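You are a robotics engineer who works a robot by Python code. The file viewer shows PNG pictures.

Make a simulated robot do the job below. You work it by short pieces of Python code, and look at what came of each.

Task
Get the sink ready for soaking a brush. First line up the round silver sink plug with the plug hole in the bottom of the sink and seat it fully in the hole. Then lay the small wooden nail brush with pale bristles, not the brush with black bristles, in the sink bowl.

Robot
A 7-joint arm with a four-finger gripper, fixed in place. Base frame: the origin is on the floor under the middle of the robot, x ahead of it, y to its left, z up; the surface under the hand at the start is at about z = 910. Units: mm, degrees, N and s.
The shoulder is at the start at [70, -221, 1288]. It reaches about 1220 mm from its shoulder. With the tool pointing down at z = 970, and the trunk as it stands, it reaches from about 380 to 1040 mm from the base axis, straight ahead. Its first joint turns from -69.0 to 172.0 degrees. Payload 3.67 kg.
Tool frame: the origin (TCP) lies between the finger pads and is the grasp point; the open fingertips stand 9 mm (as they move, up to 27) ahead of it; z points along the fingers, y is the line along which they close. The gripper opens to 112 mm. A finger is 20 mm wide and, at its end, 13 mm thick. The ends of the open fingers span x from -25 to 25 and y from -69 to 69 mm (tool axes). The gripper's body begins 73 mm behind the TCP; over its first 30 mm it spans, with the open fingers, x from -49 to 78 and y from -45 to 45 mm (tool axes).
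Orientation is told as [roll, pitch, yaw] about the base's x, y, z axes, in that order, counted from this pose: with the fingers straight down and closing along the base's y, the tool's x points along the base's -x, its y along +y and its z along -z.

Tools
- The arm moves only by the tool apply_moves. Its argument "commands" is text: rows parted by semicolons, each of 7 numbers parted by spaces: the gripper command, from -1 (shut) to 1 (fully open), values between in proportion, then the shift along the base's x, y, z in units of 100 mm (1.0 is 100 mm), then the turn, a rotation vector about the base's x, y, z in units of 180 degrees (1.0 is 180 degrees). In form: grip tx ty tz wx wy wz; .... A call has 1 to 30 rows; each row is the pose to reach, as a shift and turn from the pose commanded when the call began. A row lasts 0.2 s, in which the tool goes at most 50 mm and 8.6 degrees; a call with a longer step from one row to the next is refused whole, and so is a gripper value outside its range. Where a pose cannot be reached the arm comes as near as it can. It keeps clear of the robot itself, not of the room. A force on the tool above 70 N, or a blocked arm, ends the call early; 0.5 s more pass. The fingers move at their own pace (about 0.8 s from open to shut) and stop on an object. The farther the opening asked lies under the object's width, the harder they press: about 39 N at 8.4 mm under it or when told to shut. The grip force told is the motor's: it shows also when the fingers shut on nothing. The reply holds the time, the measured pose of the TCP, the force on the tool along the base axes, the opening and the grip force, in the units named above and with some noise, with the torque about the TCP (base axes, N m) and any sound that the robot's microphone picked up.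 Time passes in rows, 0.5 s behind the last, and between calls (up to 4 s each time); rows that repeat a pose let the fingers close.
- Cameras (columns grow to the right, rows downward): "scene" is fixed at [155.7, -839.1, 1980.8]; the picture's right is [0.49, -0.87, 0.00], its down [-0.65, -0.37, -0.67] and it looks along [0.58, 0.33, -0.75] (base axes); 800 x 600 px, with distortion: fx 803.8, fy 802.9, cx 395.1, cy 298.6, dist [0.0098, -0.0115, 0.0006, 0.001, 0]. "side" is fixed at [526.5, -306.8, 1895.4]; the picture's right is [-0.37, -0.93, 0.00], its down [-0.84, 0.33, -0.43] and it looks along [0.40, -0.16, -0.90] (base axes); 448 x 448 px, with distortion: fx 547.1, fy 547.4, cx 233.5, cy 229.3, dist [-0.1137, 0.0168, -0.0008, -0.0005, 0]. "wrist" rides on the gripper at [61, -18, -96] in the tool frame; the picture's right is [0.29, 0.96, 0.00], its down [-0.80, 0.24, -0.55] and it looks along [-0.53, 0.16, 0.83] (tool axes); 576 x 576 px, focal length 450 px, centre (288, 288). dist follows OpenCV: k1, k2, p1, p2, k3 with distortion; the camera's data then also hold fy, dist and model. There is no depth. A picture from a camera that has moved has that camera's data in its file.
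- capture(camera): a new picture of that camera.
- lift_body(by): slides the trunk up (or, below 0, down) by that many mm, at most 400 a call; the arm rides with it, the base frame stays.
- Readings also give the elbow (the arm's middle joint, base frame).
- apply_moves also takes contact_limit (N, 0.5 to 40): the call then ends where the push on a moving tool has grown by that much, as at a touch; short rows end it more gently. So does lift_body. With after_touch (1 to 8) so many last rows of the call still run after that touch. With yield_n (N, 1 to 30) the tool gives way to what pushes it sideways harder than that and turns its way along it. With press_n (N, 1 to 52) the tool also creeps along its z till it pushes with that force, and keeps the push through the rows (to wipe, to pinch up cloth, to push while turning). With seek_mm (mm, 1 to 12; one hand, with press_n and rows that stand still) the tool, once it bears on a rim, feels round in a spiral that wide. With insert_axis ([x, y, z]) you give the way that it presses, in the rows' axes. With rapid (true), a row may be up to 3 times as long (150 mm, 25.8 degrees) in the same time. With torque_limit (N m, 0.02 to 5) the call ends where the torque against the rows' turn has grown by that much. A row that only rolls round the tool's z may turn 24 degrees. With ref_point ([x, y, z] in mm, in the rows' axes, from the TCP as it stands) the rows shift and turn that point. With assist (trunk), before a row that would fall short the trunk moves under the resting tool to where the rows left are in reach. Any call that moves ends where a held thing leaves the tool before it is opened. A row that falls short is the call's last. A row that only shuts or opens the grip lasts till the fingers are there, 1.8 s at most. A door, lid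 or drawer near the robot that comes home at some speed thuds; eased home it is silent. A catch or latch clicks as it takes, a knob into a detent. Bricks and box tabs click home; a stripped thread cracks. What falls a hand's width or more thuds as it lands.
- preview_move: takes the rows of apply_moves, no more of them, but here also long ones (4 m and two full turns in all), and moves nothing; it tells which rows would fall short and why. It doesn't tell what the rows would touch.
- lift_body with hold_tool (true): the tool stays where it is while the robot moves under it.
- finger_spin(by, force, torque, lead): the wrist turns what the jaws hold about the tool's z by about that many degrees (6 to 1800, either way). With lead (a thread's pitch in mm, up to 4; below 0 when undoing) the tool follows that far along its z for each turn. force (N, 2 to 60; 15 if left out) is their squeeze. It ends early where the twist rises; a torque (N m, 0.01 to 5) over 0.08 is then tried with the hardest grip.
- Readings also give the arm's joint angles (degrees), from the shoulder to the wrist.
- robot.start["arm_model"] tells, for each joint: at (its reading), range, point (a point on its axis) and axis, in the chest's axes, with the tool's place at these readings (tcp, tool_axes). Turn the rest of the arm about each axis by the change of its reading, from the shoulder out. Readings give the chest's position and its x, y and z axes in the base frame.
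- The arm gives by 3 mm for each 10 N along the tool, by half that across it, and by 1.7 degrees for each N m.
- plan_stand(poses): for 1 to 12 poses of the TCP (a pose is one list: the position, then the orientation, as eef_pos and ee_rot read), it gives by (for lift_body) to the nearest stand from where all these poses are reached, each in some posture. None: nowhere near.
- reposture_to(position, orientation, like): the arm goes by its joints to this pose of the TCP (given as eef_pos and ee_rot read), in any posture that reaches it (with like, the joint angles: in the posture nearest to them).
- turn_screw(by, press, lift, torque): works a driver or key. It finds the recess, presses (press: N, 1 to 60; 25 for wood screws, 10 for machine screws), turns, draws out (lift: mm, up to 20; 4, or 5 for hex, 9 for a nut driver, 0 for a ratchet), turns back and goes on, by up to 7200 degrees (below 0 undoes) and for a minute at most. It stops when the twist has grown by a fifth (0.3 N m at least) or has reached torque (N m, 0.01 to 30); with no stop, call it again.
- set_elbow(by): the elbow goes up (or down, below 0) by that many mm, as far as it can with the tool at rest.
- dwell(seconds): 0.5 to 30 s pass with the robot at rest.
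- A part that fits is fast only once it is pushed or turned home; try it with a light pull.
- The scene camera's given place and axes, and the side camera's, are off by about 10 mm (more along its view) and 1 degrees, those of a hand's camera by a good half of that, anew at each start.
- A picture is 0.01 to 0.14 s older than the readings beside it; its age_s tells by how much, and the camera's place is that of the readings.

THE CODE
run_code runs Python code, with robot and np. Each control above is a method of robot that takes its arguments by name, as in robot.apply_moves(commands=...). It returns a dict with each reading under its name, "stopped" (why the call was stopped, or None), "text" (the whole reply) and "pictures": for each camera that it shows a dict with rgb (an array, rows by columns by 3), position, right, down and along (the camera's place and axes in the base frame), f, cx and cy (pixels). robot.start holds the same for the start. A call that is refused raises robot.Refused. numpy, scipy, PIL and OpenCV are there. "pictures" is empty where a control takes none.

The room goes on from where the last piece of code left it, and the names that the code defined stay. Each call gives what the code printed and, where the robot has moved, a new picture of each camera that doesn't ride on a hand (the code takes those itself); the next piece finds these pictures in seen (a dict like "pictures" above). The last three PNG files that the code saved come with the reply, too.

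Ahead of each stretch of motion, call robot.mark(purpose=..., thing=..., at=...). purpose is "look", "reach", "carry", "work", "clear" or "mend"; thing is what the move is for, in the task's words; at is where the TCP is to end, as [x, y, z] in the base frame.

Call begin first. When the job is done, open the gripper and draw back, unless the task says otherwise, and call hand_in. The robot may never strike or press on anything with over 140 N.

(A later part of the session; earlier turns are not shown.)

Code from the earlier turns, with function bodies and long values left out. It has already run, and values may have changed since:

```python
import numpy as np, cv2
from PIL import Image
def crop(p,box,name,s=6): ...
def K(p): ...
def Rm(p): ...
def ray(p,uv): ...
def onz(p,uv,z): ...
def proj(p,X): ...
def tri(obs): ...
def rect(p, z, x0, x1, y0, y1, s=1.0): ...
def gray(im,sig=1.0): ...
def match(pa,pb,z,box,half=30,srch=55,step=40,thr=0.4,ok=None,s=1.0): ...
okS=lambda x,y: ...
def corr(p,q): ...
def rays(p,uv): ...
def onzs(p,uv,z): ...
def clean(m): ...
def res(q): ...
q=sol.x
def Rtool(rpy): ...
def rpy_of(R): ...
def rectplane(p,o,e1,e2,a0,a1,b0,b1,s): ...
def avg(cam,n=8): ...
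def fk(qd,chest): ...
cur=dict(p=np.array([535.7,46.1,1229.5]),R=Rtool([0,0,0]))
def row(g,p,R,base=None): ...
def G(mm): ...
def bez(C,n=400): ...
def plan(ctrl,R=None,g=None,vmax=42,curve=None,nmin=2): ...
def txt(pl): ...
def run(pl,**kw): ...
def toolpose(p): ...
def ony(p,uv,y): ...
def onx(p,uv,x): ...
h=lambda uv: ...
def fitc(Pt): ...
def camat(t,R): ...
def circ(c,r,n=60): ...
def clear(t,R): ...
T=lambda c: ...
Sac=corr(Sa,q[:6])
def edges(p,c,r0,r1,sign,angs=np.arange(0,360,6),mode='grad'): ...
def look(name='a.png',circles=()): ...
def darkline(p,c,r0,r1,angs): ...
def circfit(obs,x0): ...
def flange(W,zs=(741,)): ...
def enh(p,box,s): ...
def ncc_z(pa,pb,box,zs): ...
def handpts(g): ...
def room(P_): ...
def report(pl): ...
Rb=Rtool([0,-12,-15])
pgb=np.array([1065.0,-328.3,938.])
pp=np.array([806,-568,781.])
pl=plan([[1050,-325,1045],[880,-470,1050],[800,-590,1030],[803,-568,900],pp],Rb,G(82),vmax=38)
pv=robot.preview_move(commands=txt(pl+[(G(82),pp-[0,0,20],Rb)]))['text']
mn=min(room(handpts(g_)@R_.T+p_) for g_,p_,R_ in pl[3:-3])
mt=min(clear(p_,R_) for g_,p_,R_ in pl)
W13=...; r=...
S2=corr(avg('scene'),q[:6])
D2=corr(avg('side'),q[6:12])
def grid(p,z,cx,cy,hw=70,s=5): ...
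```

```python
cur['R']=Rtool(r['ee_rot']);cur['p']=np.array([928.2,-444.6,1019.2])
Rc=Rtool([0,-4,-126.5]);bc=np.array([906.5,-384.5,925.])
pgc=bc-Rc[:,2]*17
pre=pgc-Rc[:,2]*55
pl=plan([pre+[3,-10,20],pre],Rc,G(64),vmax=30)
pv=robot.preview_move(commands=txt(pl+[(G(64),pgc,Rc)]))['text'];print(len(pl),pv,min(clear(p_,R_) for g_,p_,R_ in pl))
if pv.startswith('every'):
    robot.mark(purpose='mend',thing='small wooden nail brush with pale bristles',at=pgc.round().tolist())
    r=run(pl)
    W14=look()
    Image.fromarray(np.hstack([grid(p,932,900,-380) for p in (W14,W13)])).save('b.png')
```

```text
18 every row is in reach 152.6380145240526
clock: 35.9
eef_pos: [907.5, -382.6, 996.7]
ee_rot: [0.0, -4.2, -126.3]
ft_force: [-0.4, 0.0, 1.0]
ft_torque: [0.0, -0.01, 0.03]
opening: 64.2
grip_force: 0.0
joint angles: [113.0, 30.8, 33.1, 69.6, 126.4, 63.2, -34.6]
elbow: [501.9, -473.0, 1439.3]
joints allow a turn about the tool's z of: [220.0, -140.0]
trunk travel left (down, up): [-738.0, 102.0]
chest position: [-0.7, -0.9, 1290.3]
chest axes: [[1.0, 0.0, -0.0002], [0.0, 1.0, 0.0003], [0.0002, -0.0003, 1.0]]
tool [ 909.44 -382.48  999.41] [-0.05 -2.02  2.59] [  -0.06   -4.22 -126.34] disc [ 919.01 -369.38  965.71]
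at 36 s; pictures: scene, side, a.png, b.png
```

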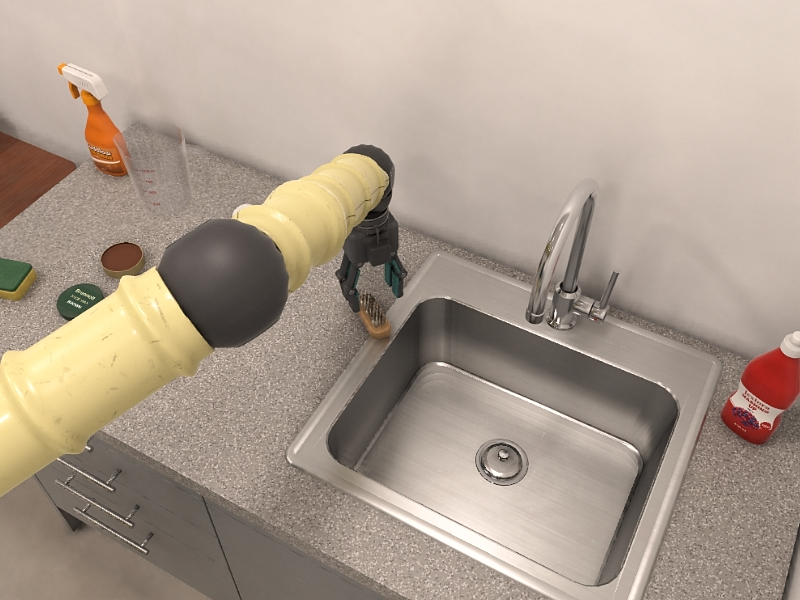

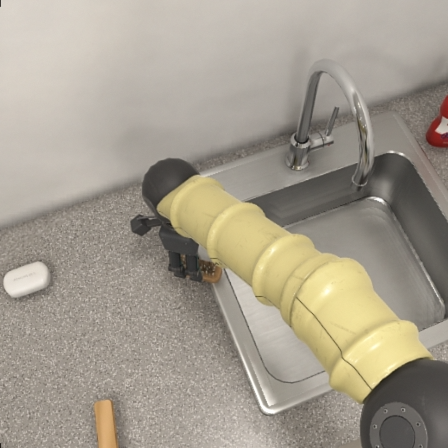

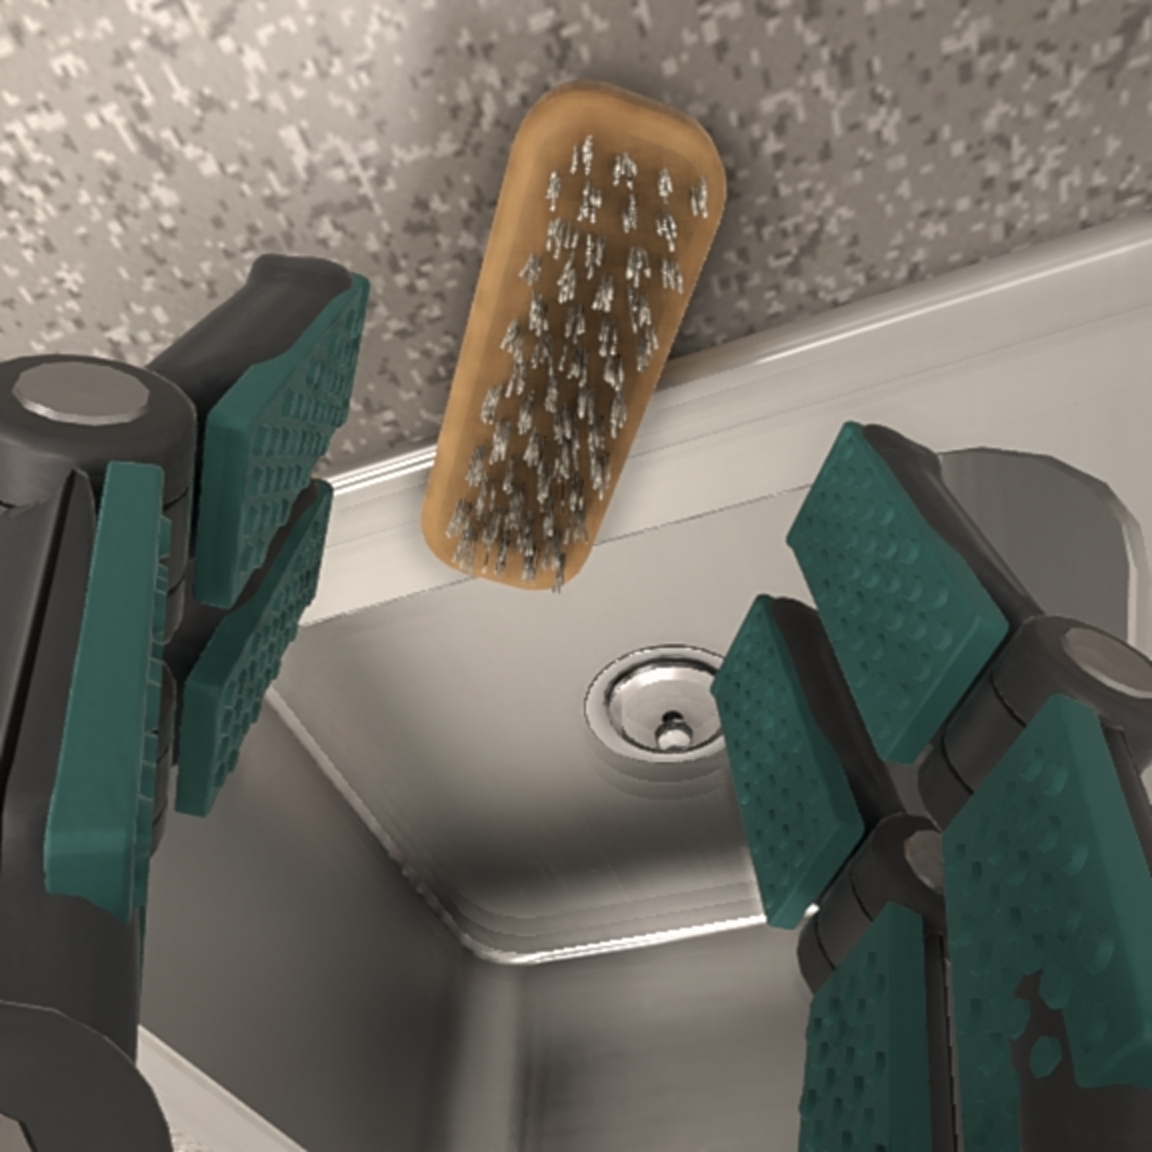

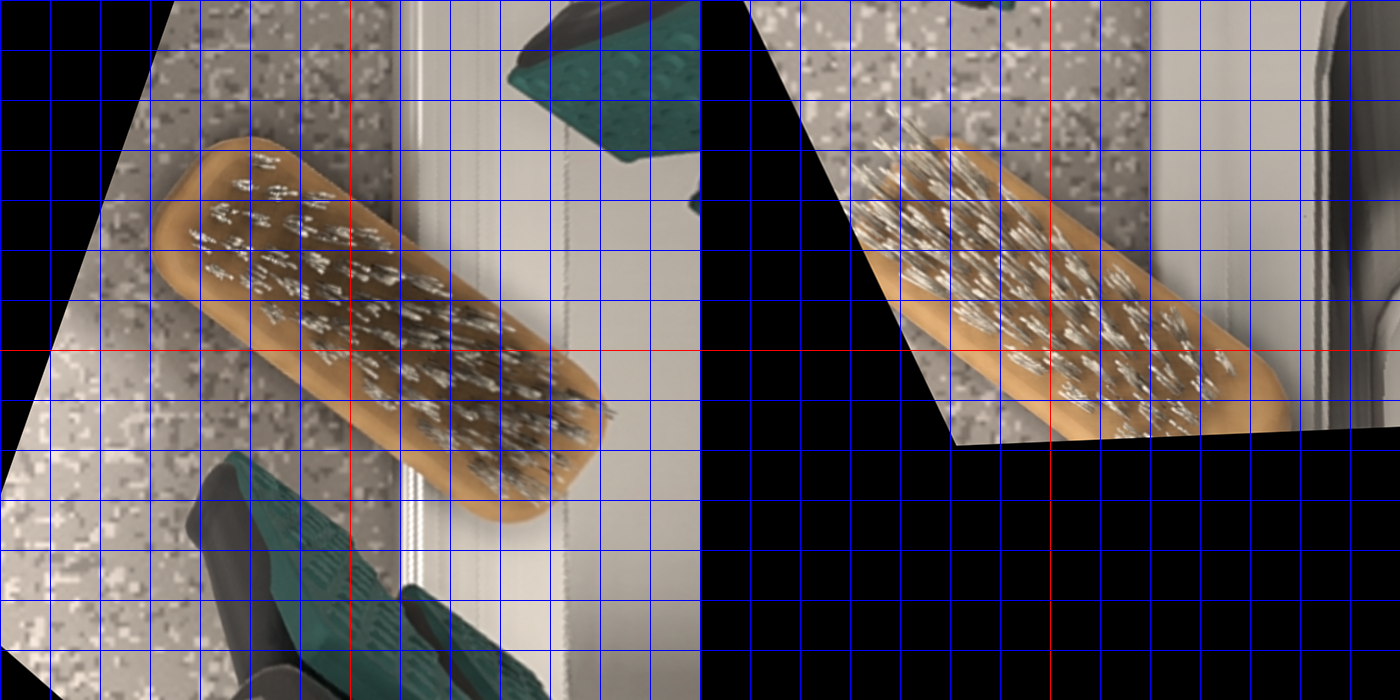

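```python
print(W13['position'],W14['position'])
m=match(W13,W14,912,(960,985,-385,-365),half=9,srch=10,step=5,thr=0.6)
for k in m[::3]: print(tri([(W13,k[0]),(W14,k[1])]),k[2][2:])
m=match(Sac,W14,912,(820,880,-375,-330),half=12,srch=10,step=15,thr=0.6)
for k in m[::3]: print(tri([(Sac,k[0]),(W14,k[1])]),k[2][2:])
Image.fromarray(np.hstack([grid(p,912,950,-410,40,8) for p in (W14,W13)])).save('a.png')
S3=corr(avg('scene'),q[:6]);crop(S3,(345,280,410,350),'b.png',12)
Image.fromarray(np.hstack([grid(p,934,900,-380) for p in (W14,S3)])).save('c.png')
```

```text
[ 847.79 -441.27 1097.6 ] [ 935.04 -318.22 1086.97]
(array([ 958.4, -386.2,  915.3]), [0.5, 0.5]) (np.float64(-0.7006258964538574), np.float64(-2.8551240414381027), np.float32(0.97901547))
(array([ 958.5, -366.4,  915. ]), [0.4, 0.4]) (np.float64(-0.7791064828634262), np.float64(-2.482261896133423), np.float32(0.8439882))
(array([ 963.5, -376.3,  915.2]), [0.5, 0.5]) (np.float64(-0.617532879114151), np.float64(-2.6791202425956726), np.float32(0.9302352))
(array([ 968.4, -386.2,  915.3]), [0.5, 0.5]) (np.float64(-0.5114838182926178), np.float64(-2.8540888279676437), np.float32(0.97238195))
(array([ 968.5, -371.4,  915.1]), [0.5, 0.5]) (np.float64(-0.47731196880340576), np.float64(-2.647540956735611), np.float32(0.87614554))
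(array([ 973.5, -381.2,  915. ]), [0.6, 0.6]) (np.float64(-0.34018436074256897), np.float64(-2.7110111713409424), np.float32(0.91874605))
(array([ 978.3, -386.2,  915.1]), [0.6, 0.6]) (np.float64(-0.3786552846431732), np.float64(-2.783370867371559), np.float32(0.97628564))
(array([ 983.4, -386.2,  915.1]), [0.6, 0.6]) (np.float64(-0.22232815623283386), np.float64(-2.812359929084778), np.float32(0.97679466))
(array([ 848.6, -330.7,  914. ]), [0.2, 0.2]) (np.float64(-2.446926563978195), np.float64(-0.6489746868610382), np.float32(0.8870487))
(array([ 878.7, -345.6,  913.7]), [0.2, 0.2]) (np.float64(-1.9452710263431072), np.float64(-0.655768871307373), np.float32(0.78028023))
at 36 s; pictures: a.png, b.png, c.png
```

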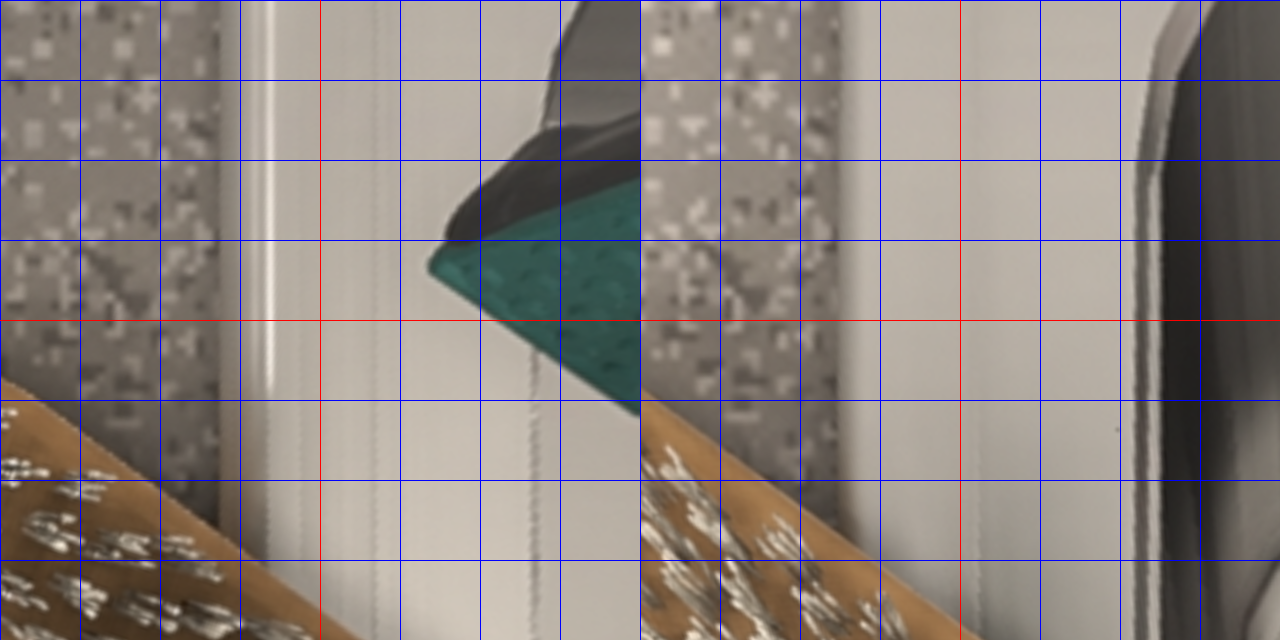

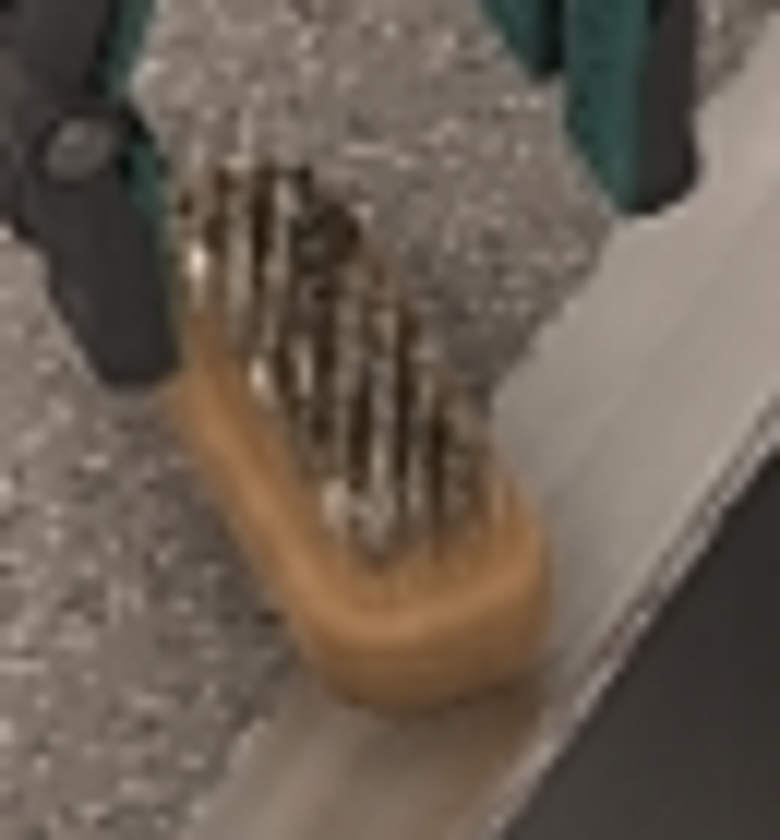

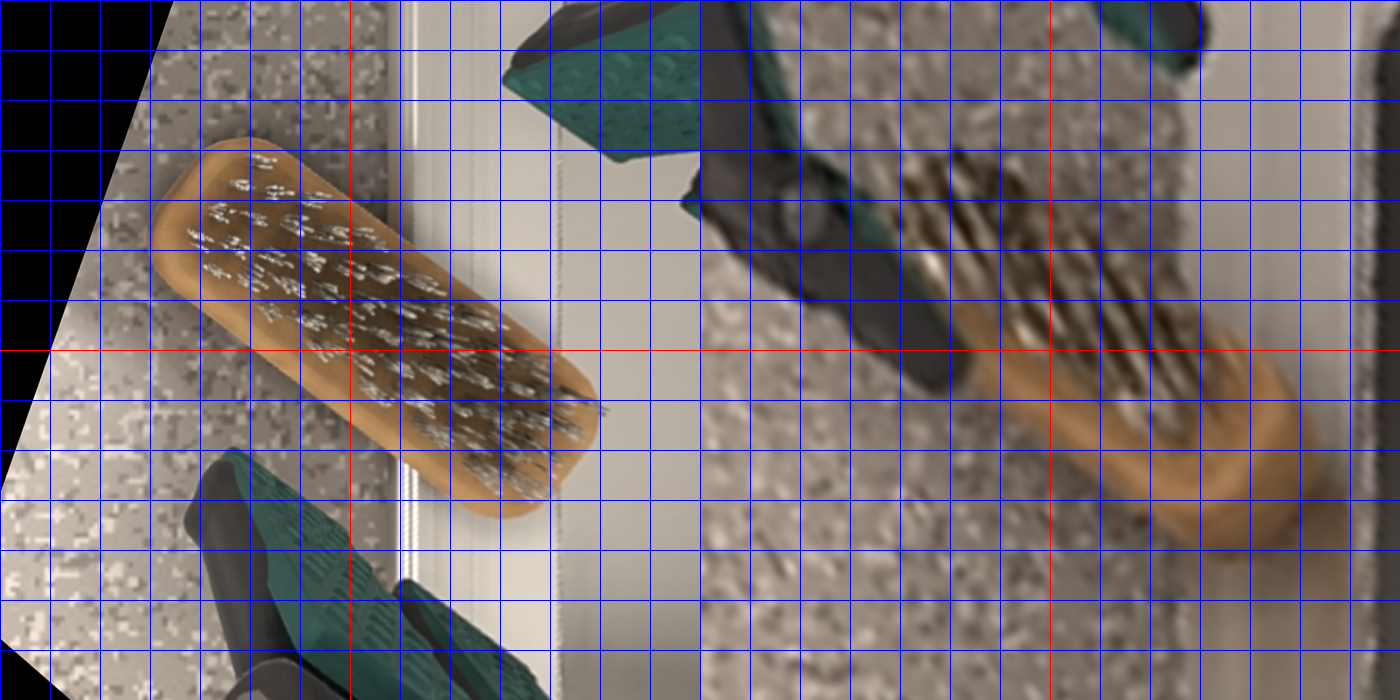

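```python
bc=np.array([905.3,-384.8,927.])
pgc=bc-Rc[:,2]*16.3-np.array([0,-1.6,2.0])
pl=plan([pgc],Rc,G(56),vmax=12)
r=run(pl,contact_limit=6)
if not r['stopped']:
    r=run([(G(40),pgc,Rc),(-1,pgc,Rc),(-1,pgc,Rc)])
W15=look()
```

```text
clock: 38.8
eef_pos: [905.1, -383.1, 943.7]
ee_rot: [-0.1, -4.2, -126.3]
ft_force: [-0.1, 0.0, 0.0]
ft_torque: [-0.01, 0.0, 0.02]
opening: 57.0
grip_force: 0.1
joint angles: [109.0, 30.6, 33.3, 68.7, 125.3, 60.1, -34.3]
elbow: [513.2, -467.3, 1409.9]
joints allow a turn about the tool's z of: [220.0, -140.0]
trunk travel left (down, up): [-738.0, 102.0]
chest position: [-0.5, -1.2, 1290.3]
chest axes: [[1.0, 0.0, -0.0004], [0.0, 1.0, 0.0005], [0.0004, -0.0005, 1.0]]
clock: 40.0
eef_pos: [905.2, -383.5, 944.2]
ee_rot: [-0.1, -4.2, -126.3]
ft_force: [0.1, 0.2, 1.2]
mean force: [0.29, -0.08, 0.79]
ft_torque: [-0.07, -0.03, 0.01]
opening: 36.2
grip_force: 39.0
joint angles: [109.0, 30.6, 33.4, 68.6, 125.3, 60.2, -34.4]
elbow: [513.2, -467.3, 1409.9]
joints allow a turn about the tool's z of: [220.0, -140.0]
trunk travel left (down, up): [-738.0, 102.0]
chest position: [-0.7, -1.2, 1290.3]
chest axes: [[1.0, 0.0, -0.0002], [0.0, 1.0, 0.0006], [0.0002, -0.0006, 1.0]]
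tool [ 905.73 -384.89  943.2 ] [-0.25 -2.6   1.94] [  -0.2    -4.25 -126.32] disc [ 915.22 -371.75  909.49]
at 40 s; pictures: scene, side, a.png
```

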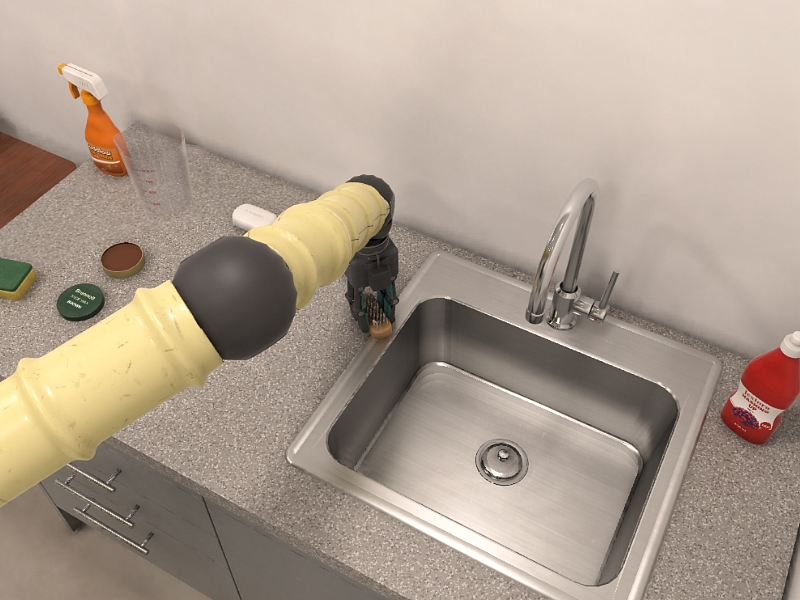

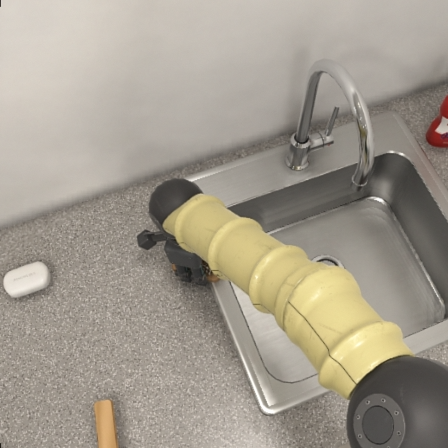

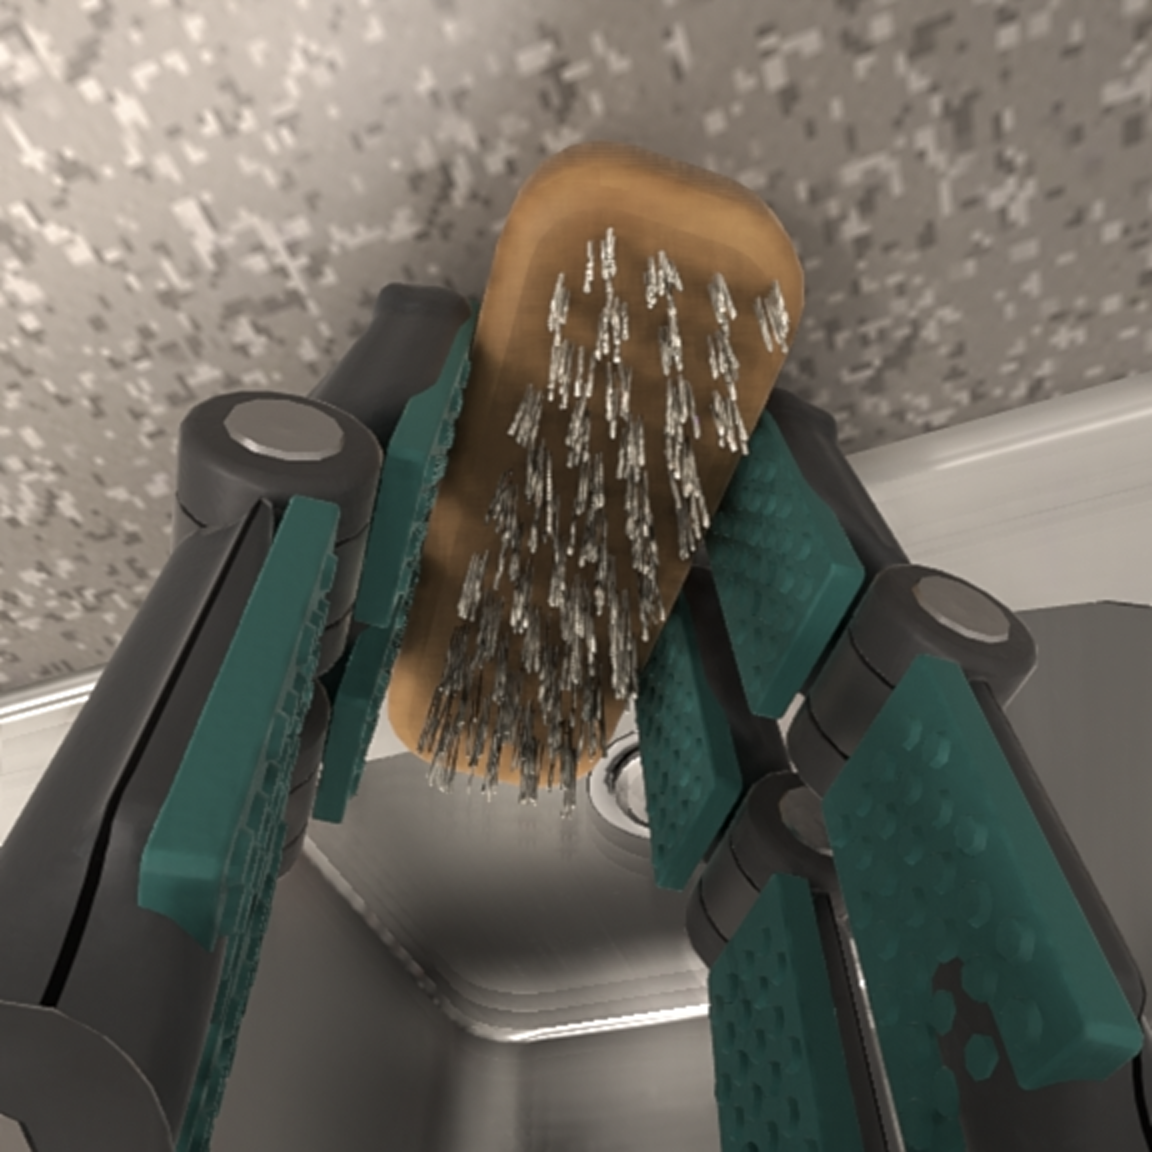

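```python
Rp=Rtool([0,0,-126.5]);pp=np.array([780,-575,781.])
pl=plan([[903,-385,1020],[830,-510,1025],[778,-585,1000],[780,-575,890],pp],Rp,-1,vmax=26)
BP=np.array([[x,y,27] for x in(-48,48) for y in(-18,18)],float)
report(pl);print([round(room(BP@R_.T+p_)) for g_,p_,R_ in pl])
pv=robot.preview_move(commands=txt(pl+[(-1,pp-[0,0,22],Rp)]))['text'];print(pv)
mn=min(room(np.r_[BP,handpts(G(36))]@R_.T+p_) for g_,p_,R_ in pl[3:-3]);mt=min(clear(p_,R_) for g_,p_,R_ in pl);print(mn,mt)
if pv.startswith('every') and mn>25 and mt>40:
    robot.mark(purpose='carry',thing='small wooden nail brush with pale bristles',at=[780,-575,766])
    r=run(pl)
    W16=look()
```

```text
[ 905. -383.  949.] 0 tap 217 room 6 knob 296
[ 902. -388.  965.] 0 tap 209 room 21 knob 300
[ 893. -403.  982.] 0 tap 191 room 39 knob 298
[ 881. -422.  994.] 0 tap 170 room 50 knob 291
[ 869. -442. 1000.] 0 tap 149 room 56 knob 281
[ 856. -463. 1002.] 0 tap 128 room 58 knob 269
[ 842. -484. 1000.] 0 tap 108 room 57 knob 256
[ 829. -505.  994.] 0 tap 90 room 58 knob 241
[ 817. -524.  984.] 0 tap 76 room 62 knob 225
[ 806. -540.  969.] 0 tap 68 room 69 knob 207
[ 797. -554.  950.] 0 tap 65 room 77 knob 188
[ 790. -563.  928.] 0 tap 65 room 80 knob 169
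[ 785. -569.  905.] 0 tap 70 room 60 knob 149
[ 783. -573.  880.] 0 tap 70 room 41 knob 132
[ 781. -575.  856.] 0 tap 72 room 29 knob 116
[ 780. -575.  831.] 0 tap 80 room 28 knob 104
[ 780. -575.  806.] 0 tap 91 room 28 knob 97
[ 780. -575.  789.] 0 tap 100 room 26 knob 90
[ 780. -575.  781.] 0 tap 105 room 18 knob 87
[-115, 15, 33, 44, 50, 52, 51, 46, 43, 47, 55, 65, 71, 74, 76, 62, 38, 21, 13]
every row is in reach
28.387947641003564 65.28014080935773
clock: 44.5
eef_pos: [778.3, -577.3, 781.9]
ee_rot: [0.0, 0.1, -126.7]
ft_force: [0.1, -0.1, -0.5]
ft_torque: [-0.01, 0.0, 0.05]
opening: 36.2
grip_force: 38.6
joint angles: [102.1, 48.2, 28.7, 74.2, 119.9, 44.4, -44.7]
elbow: [428.5, -597.8, 1333.9]
joints allow a turn about the tool's z of: [240.0, -130.0]
trunk travel left (down, up): [-738.0, 102.0]
chest position: [0.3, -2.0, 1289.9]
chest axes: [[1.0, 0.0, -0.0001], [0.0, 1.0, 0.0009], [0.0001, -0.0009, 1.0]]
tool [ 778.   -578.12  782.04] [-2.   -3.12  1.04] [  -0.08   -0.06 -126.74] disc [ 789.09 -563.15  749.6 ]
at 45 s; pictures: scene, side, a.png
```

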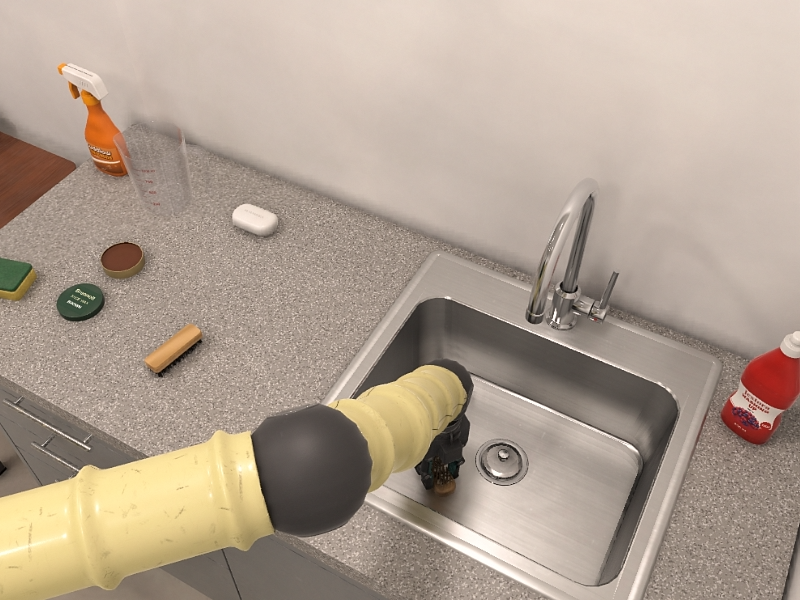

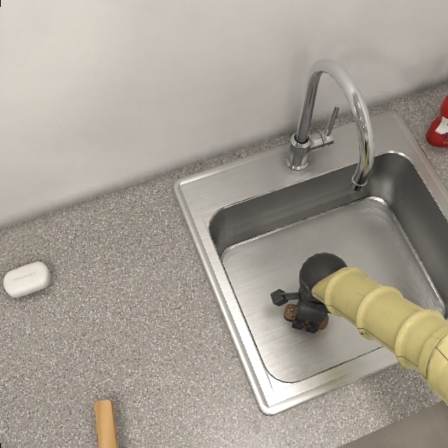

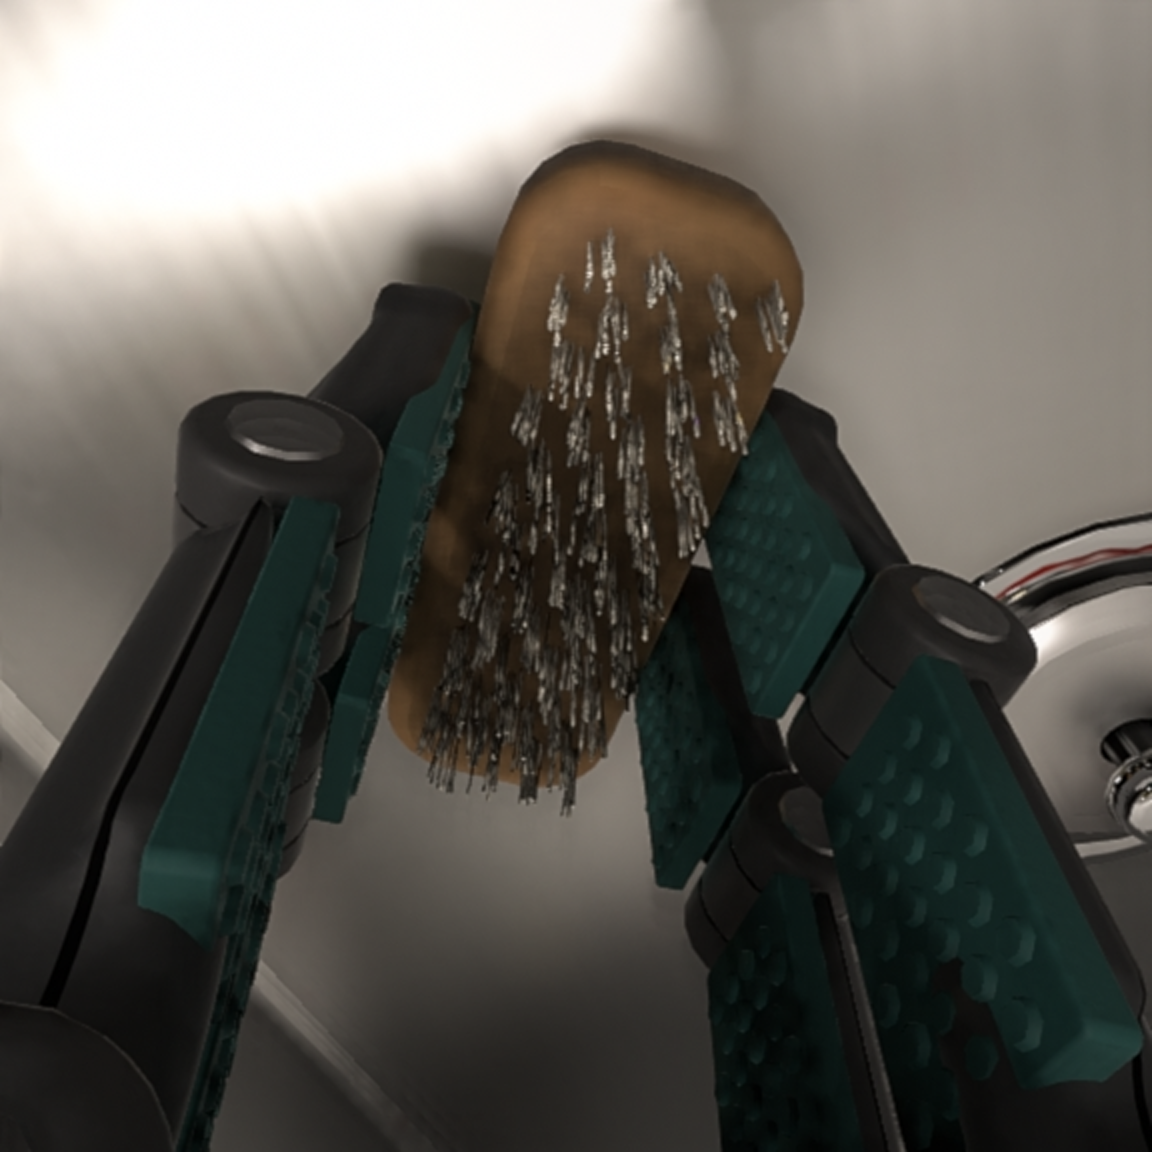

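```python
p0=cur['p'].copy()
pl=[(-1,p0+[0,0,-d],Rp) for d in (4,8,11,13,15,17,19,21,23,25)]
r=run(pl,contact_limit=4)
W17=look()
```

```text
clock: 45.8
eef_pos: [780.1, -574.3, 772.7]
ee_rot: [0.0, 0.0, -126.7]
ft_force: [-0.9, -0.4, -0.4]
ft_torque: [0.04, 0.04, 0.04]
opening: 36.2
grip_force: 38.6
joint angles: [101.0, 47.8, 29.1, 73.5, 120.1, 44.0, -44.9]
elbow: [432.8, -594.9, 1326.9]
joints allow a turn about the tool's z of: [240.0, -130.0]
trunk travel left (down, up): [-738.0, 102.0]
chest position: [0.4, -1.9, 1289.8]
chest axes: [[1.0, 0.0, -0.0002], [0.0, 1.0, 0.0009], [0.0002, -0.0009, 1.0]]
stopped in row 4: the force on the tool changed by as much as was asked; the commanded pose now lies on the row's line, as far along as the tool got
tool [ 779.12 -576.16  773.84] [-0.98 -1.86  1.14] [  -0.11   -0.06 -126.6 ] disc [ 790.16 -561.16  741.4 ]
at 46 s; pictures: scene, side, a.png
```

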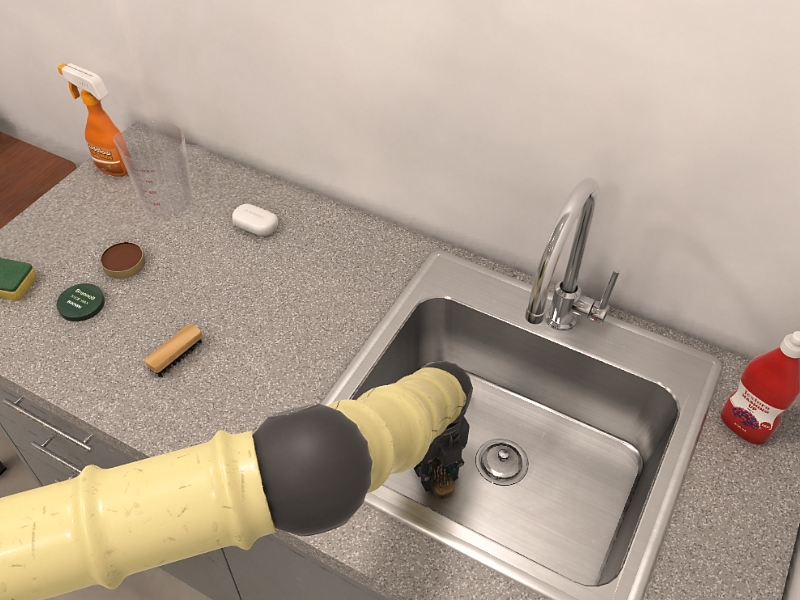

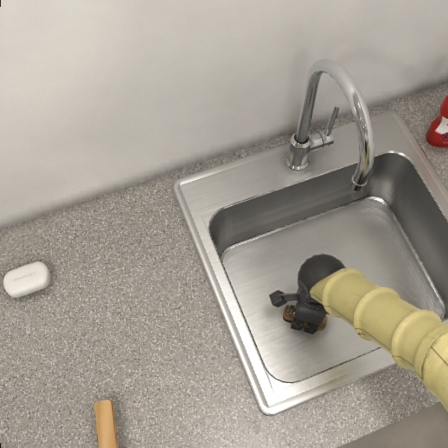

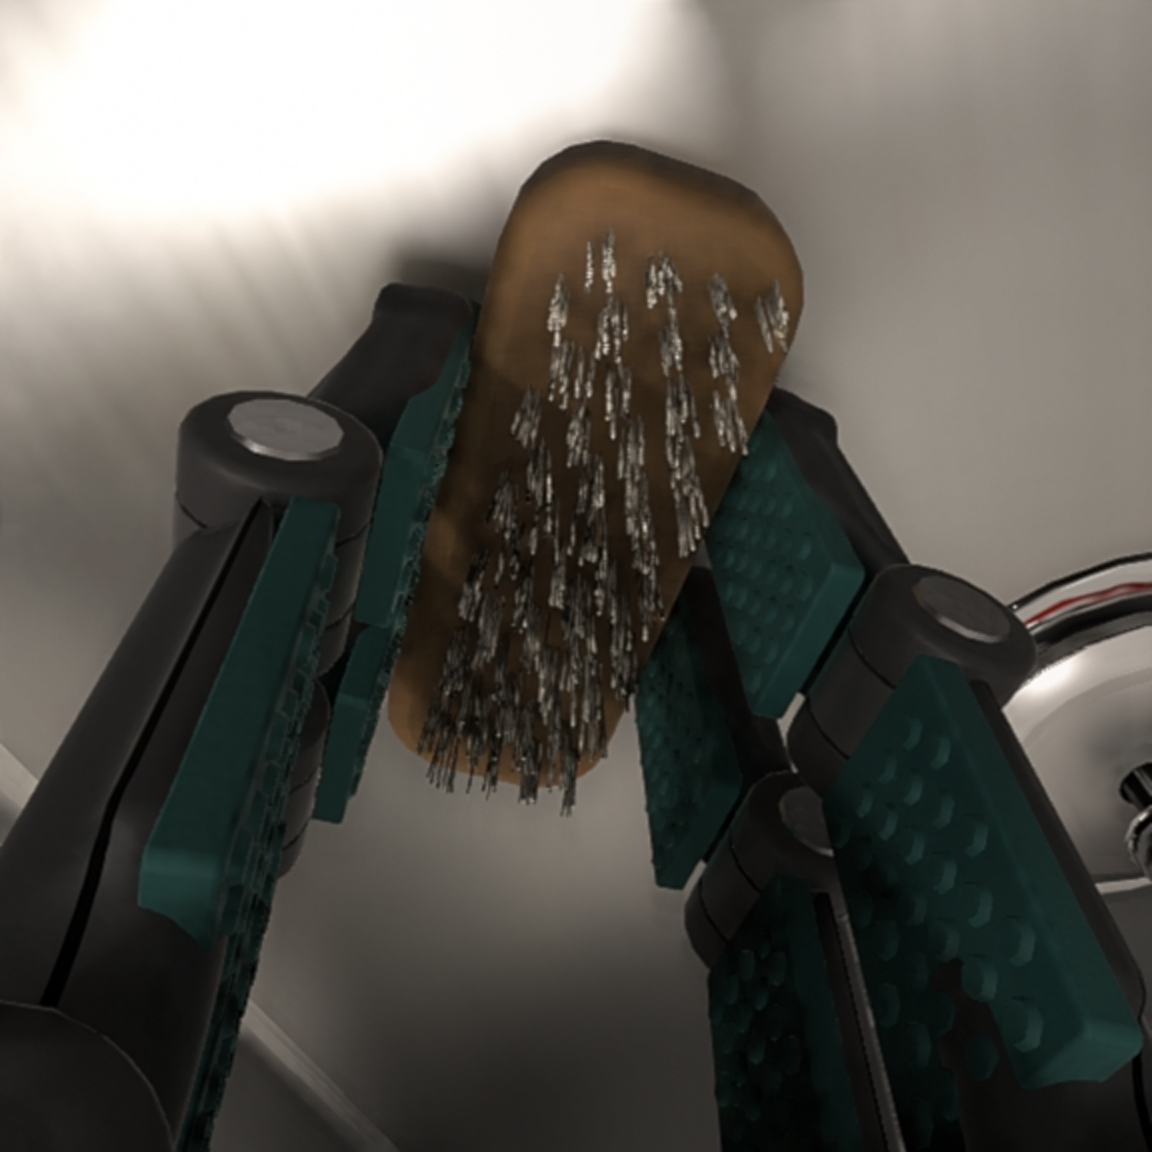

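```python
p0=cur['p'].copy();pe=np.array([715,-440,1080.])
first=[(G(46),p0,Rp),(G(58),p0+[0,0,1],Rp)]
cur['g']=G(58)
pl=first+plan([p0+[0,0,170],[775,-565,1020],pe],Rp,1.0,vmax=38)
report(pl)
pv=robot.preview_move(commands=txt(pl))['text'];print(pv)
mn=min(room(handpts(g_)@R_.T+p_) for g_,p_,R_ in pl[4:]);mt=min(clear(p_,R_) for g_,p_,R_ in pl);print(mn,mt)
if pv.startswith('every') and mn>22 and mt>40:
    robot.mark(purpose='clear',thing='small wooden nail brush with pale bristles',at=pe.tolist())
    r=run(pl)
    W18=look()
    S4=corr(avg('scene'),q[:6]);crop(S4,(400,410,560,530),'b.png',7)
    D4=corr(avg('side'),q[6:12]);crop(D4,(250,230,390,360),'c.png',7)
```

```text
[ 780. -574.  773.] 46 tap 111 room 10 knob 63
[ 780. -574.  774.] 58 tap 110 room 11 knob 58
[ 780. -574.  785.] 60 tap 103 room 22 knob 62
[ 780. -574.  810.] 65 tap 89 room 28 knob 67
[ 780. -573.  847.] 72 tap 76 room 27 knob 84
[ 778. -571.  884.] 79 tap 73 room 44 knob 111
[ 776. -566.  921.] 86 tap 73 room 55 knob 143
[ 772. -558.  957.] 93 tap 75 room 54 knob 178
[ 765. -544.  990.] 100 tap 83 room 60 knob 213
[ 755. -524. 1020.] 107 tap 104 room 79 knob 248
[ 743. -498. 1044.] 112 tap 131 room 102 knob 280
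[ 729. -470. 1064.] 112 tap 162 room 122 knob 313
[ 720. -450. 1075.] 112 tap 184 room 133 knob 333
[ 715. -440. 1080.] 112 tap 195 room 138 knob 344
every row is in reach
26.886522854752684 73.02677162665063
clock: 49.3
eef_pos: [712.9, -442.8, 1080.3]
ee_rot: [0.0, -0.2, -126.7]
ft_force: [0.0, 0.8, 0.1]
ft_torque: [0.01, 0.0, -0.01]
opening: 111.9
grip_force: 0.1
joint angles: [138.5, 50.5, 22.5, 103.2, 115.3, 60.9, -24.9]
elbow: [321.9, -614.3, 1523.3]
joints allow a turn about the tool's z of: [230.0, -150.0]
trunk travel left (down, up): [-738.0, 102.0]
chest position: [-0.9, -0.9, 1288.8]
chest axes: [[1.0, -0.0001, -0.0002], [0.0001, 1.0, 0.0007], [0.0002, -0.0007, 1.0]]
tool [ 714.04 -443.65 1080.5 ] [-0.96 -3.65  0.5 ] [   0.15   -0.33 -126.65] disc [ 725.12 -428.87 1047.98]
at 49 s; pictures: scene, side, a.png, b.png, c.png
```

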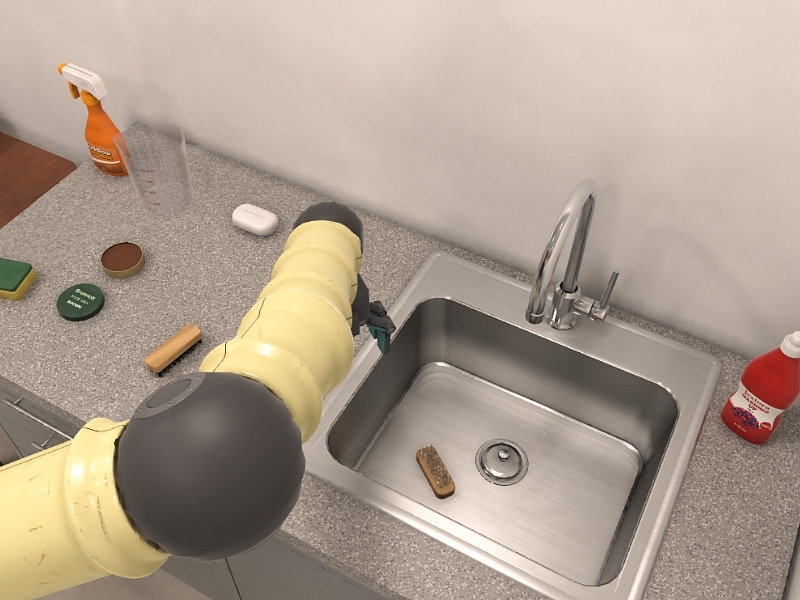

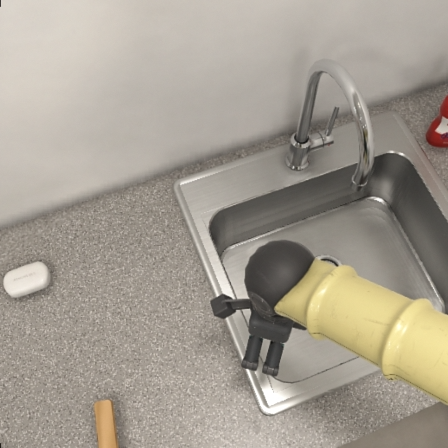

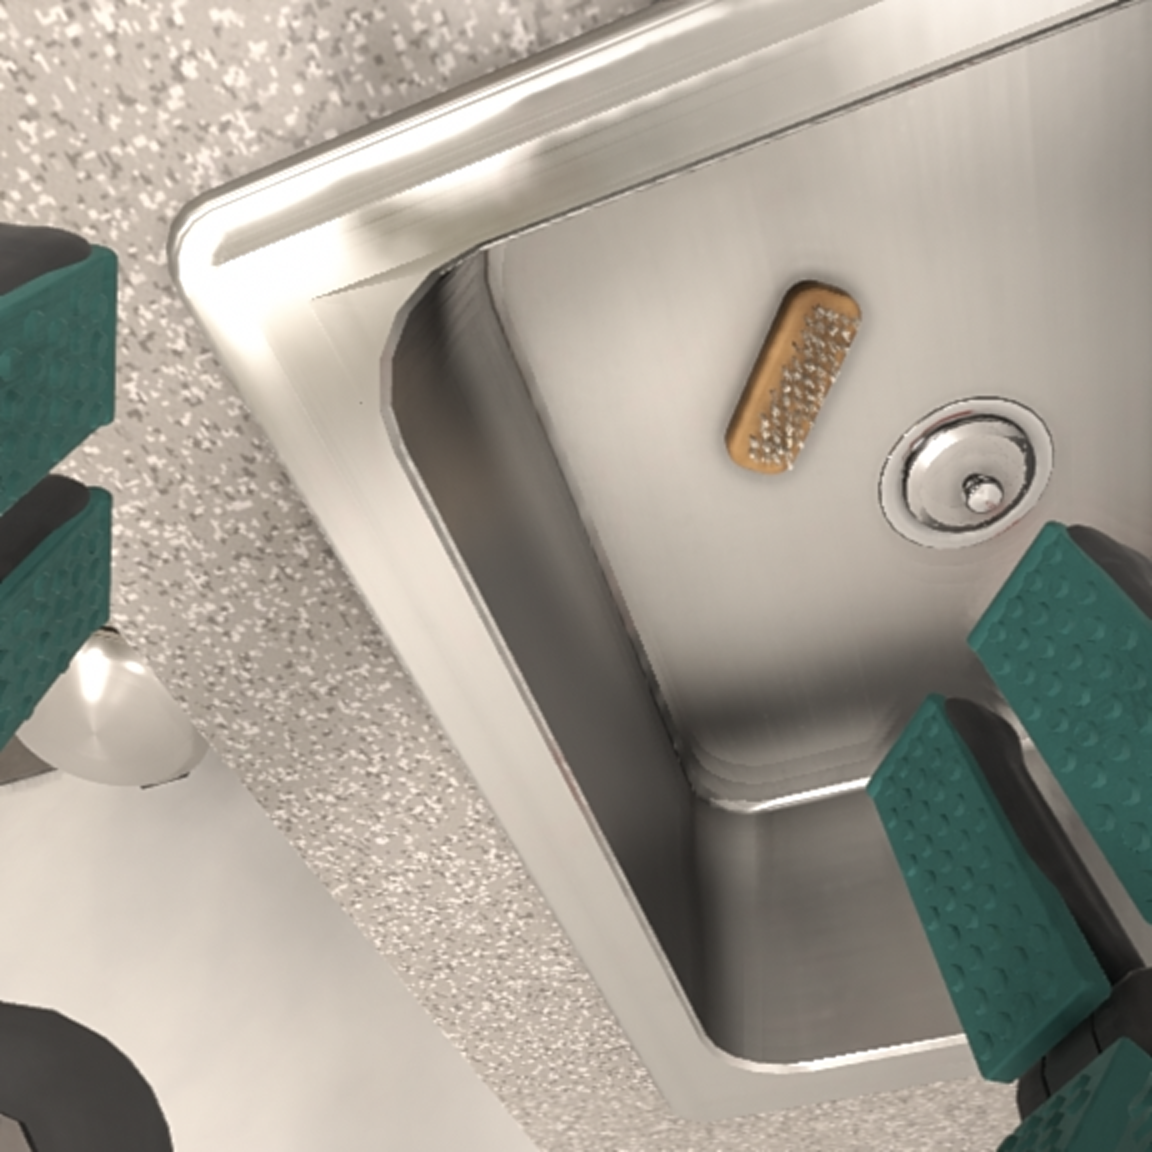

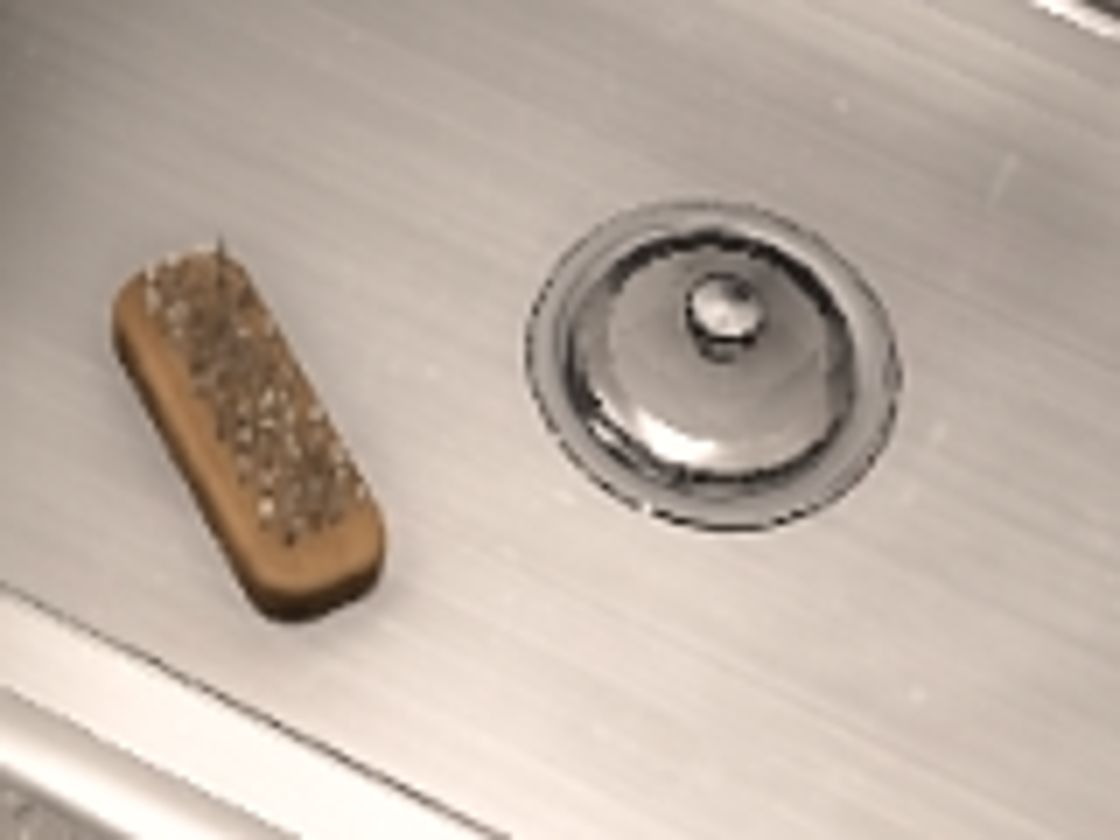

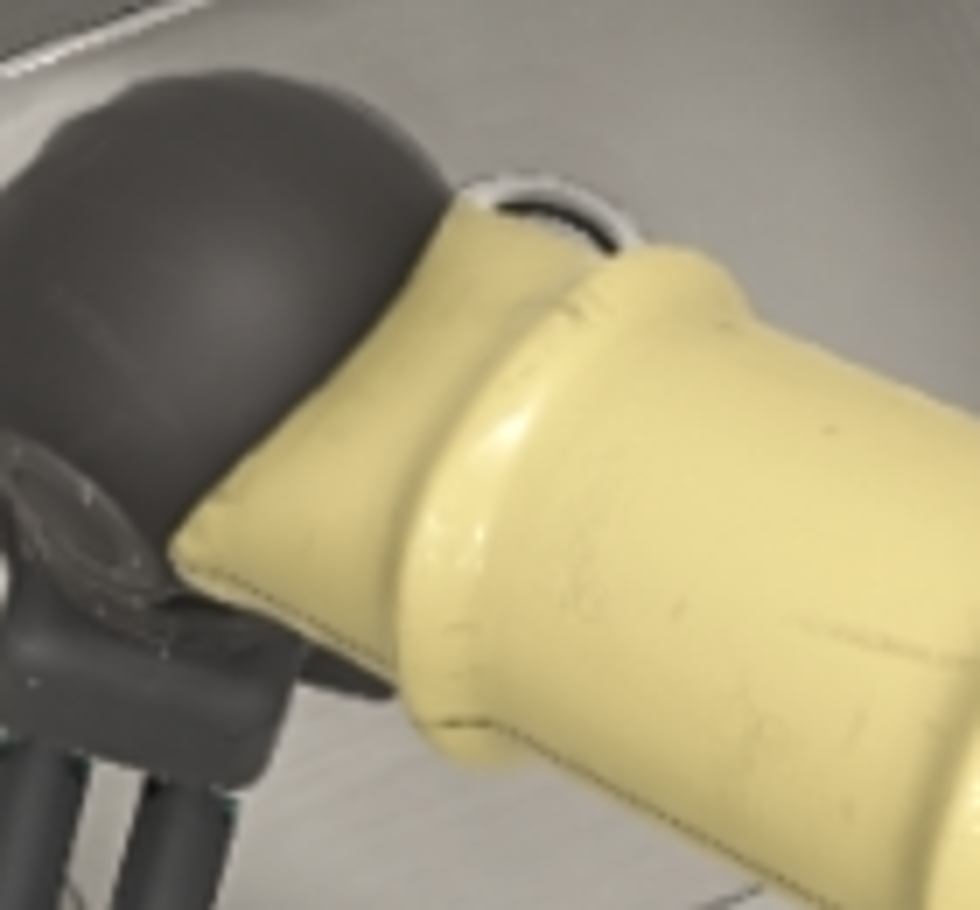

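Request:
hand_in()

```text
Handed in.
```

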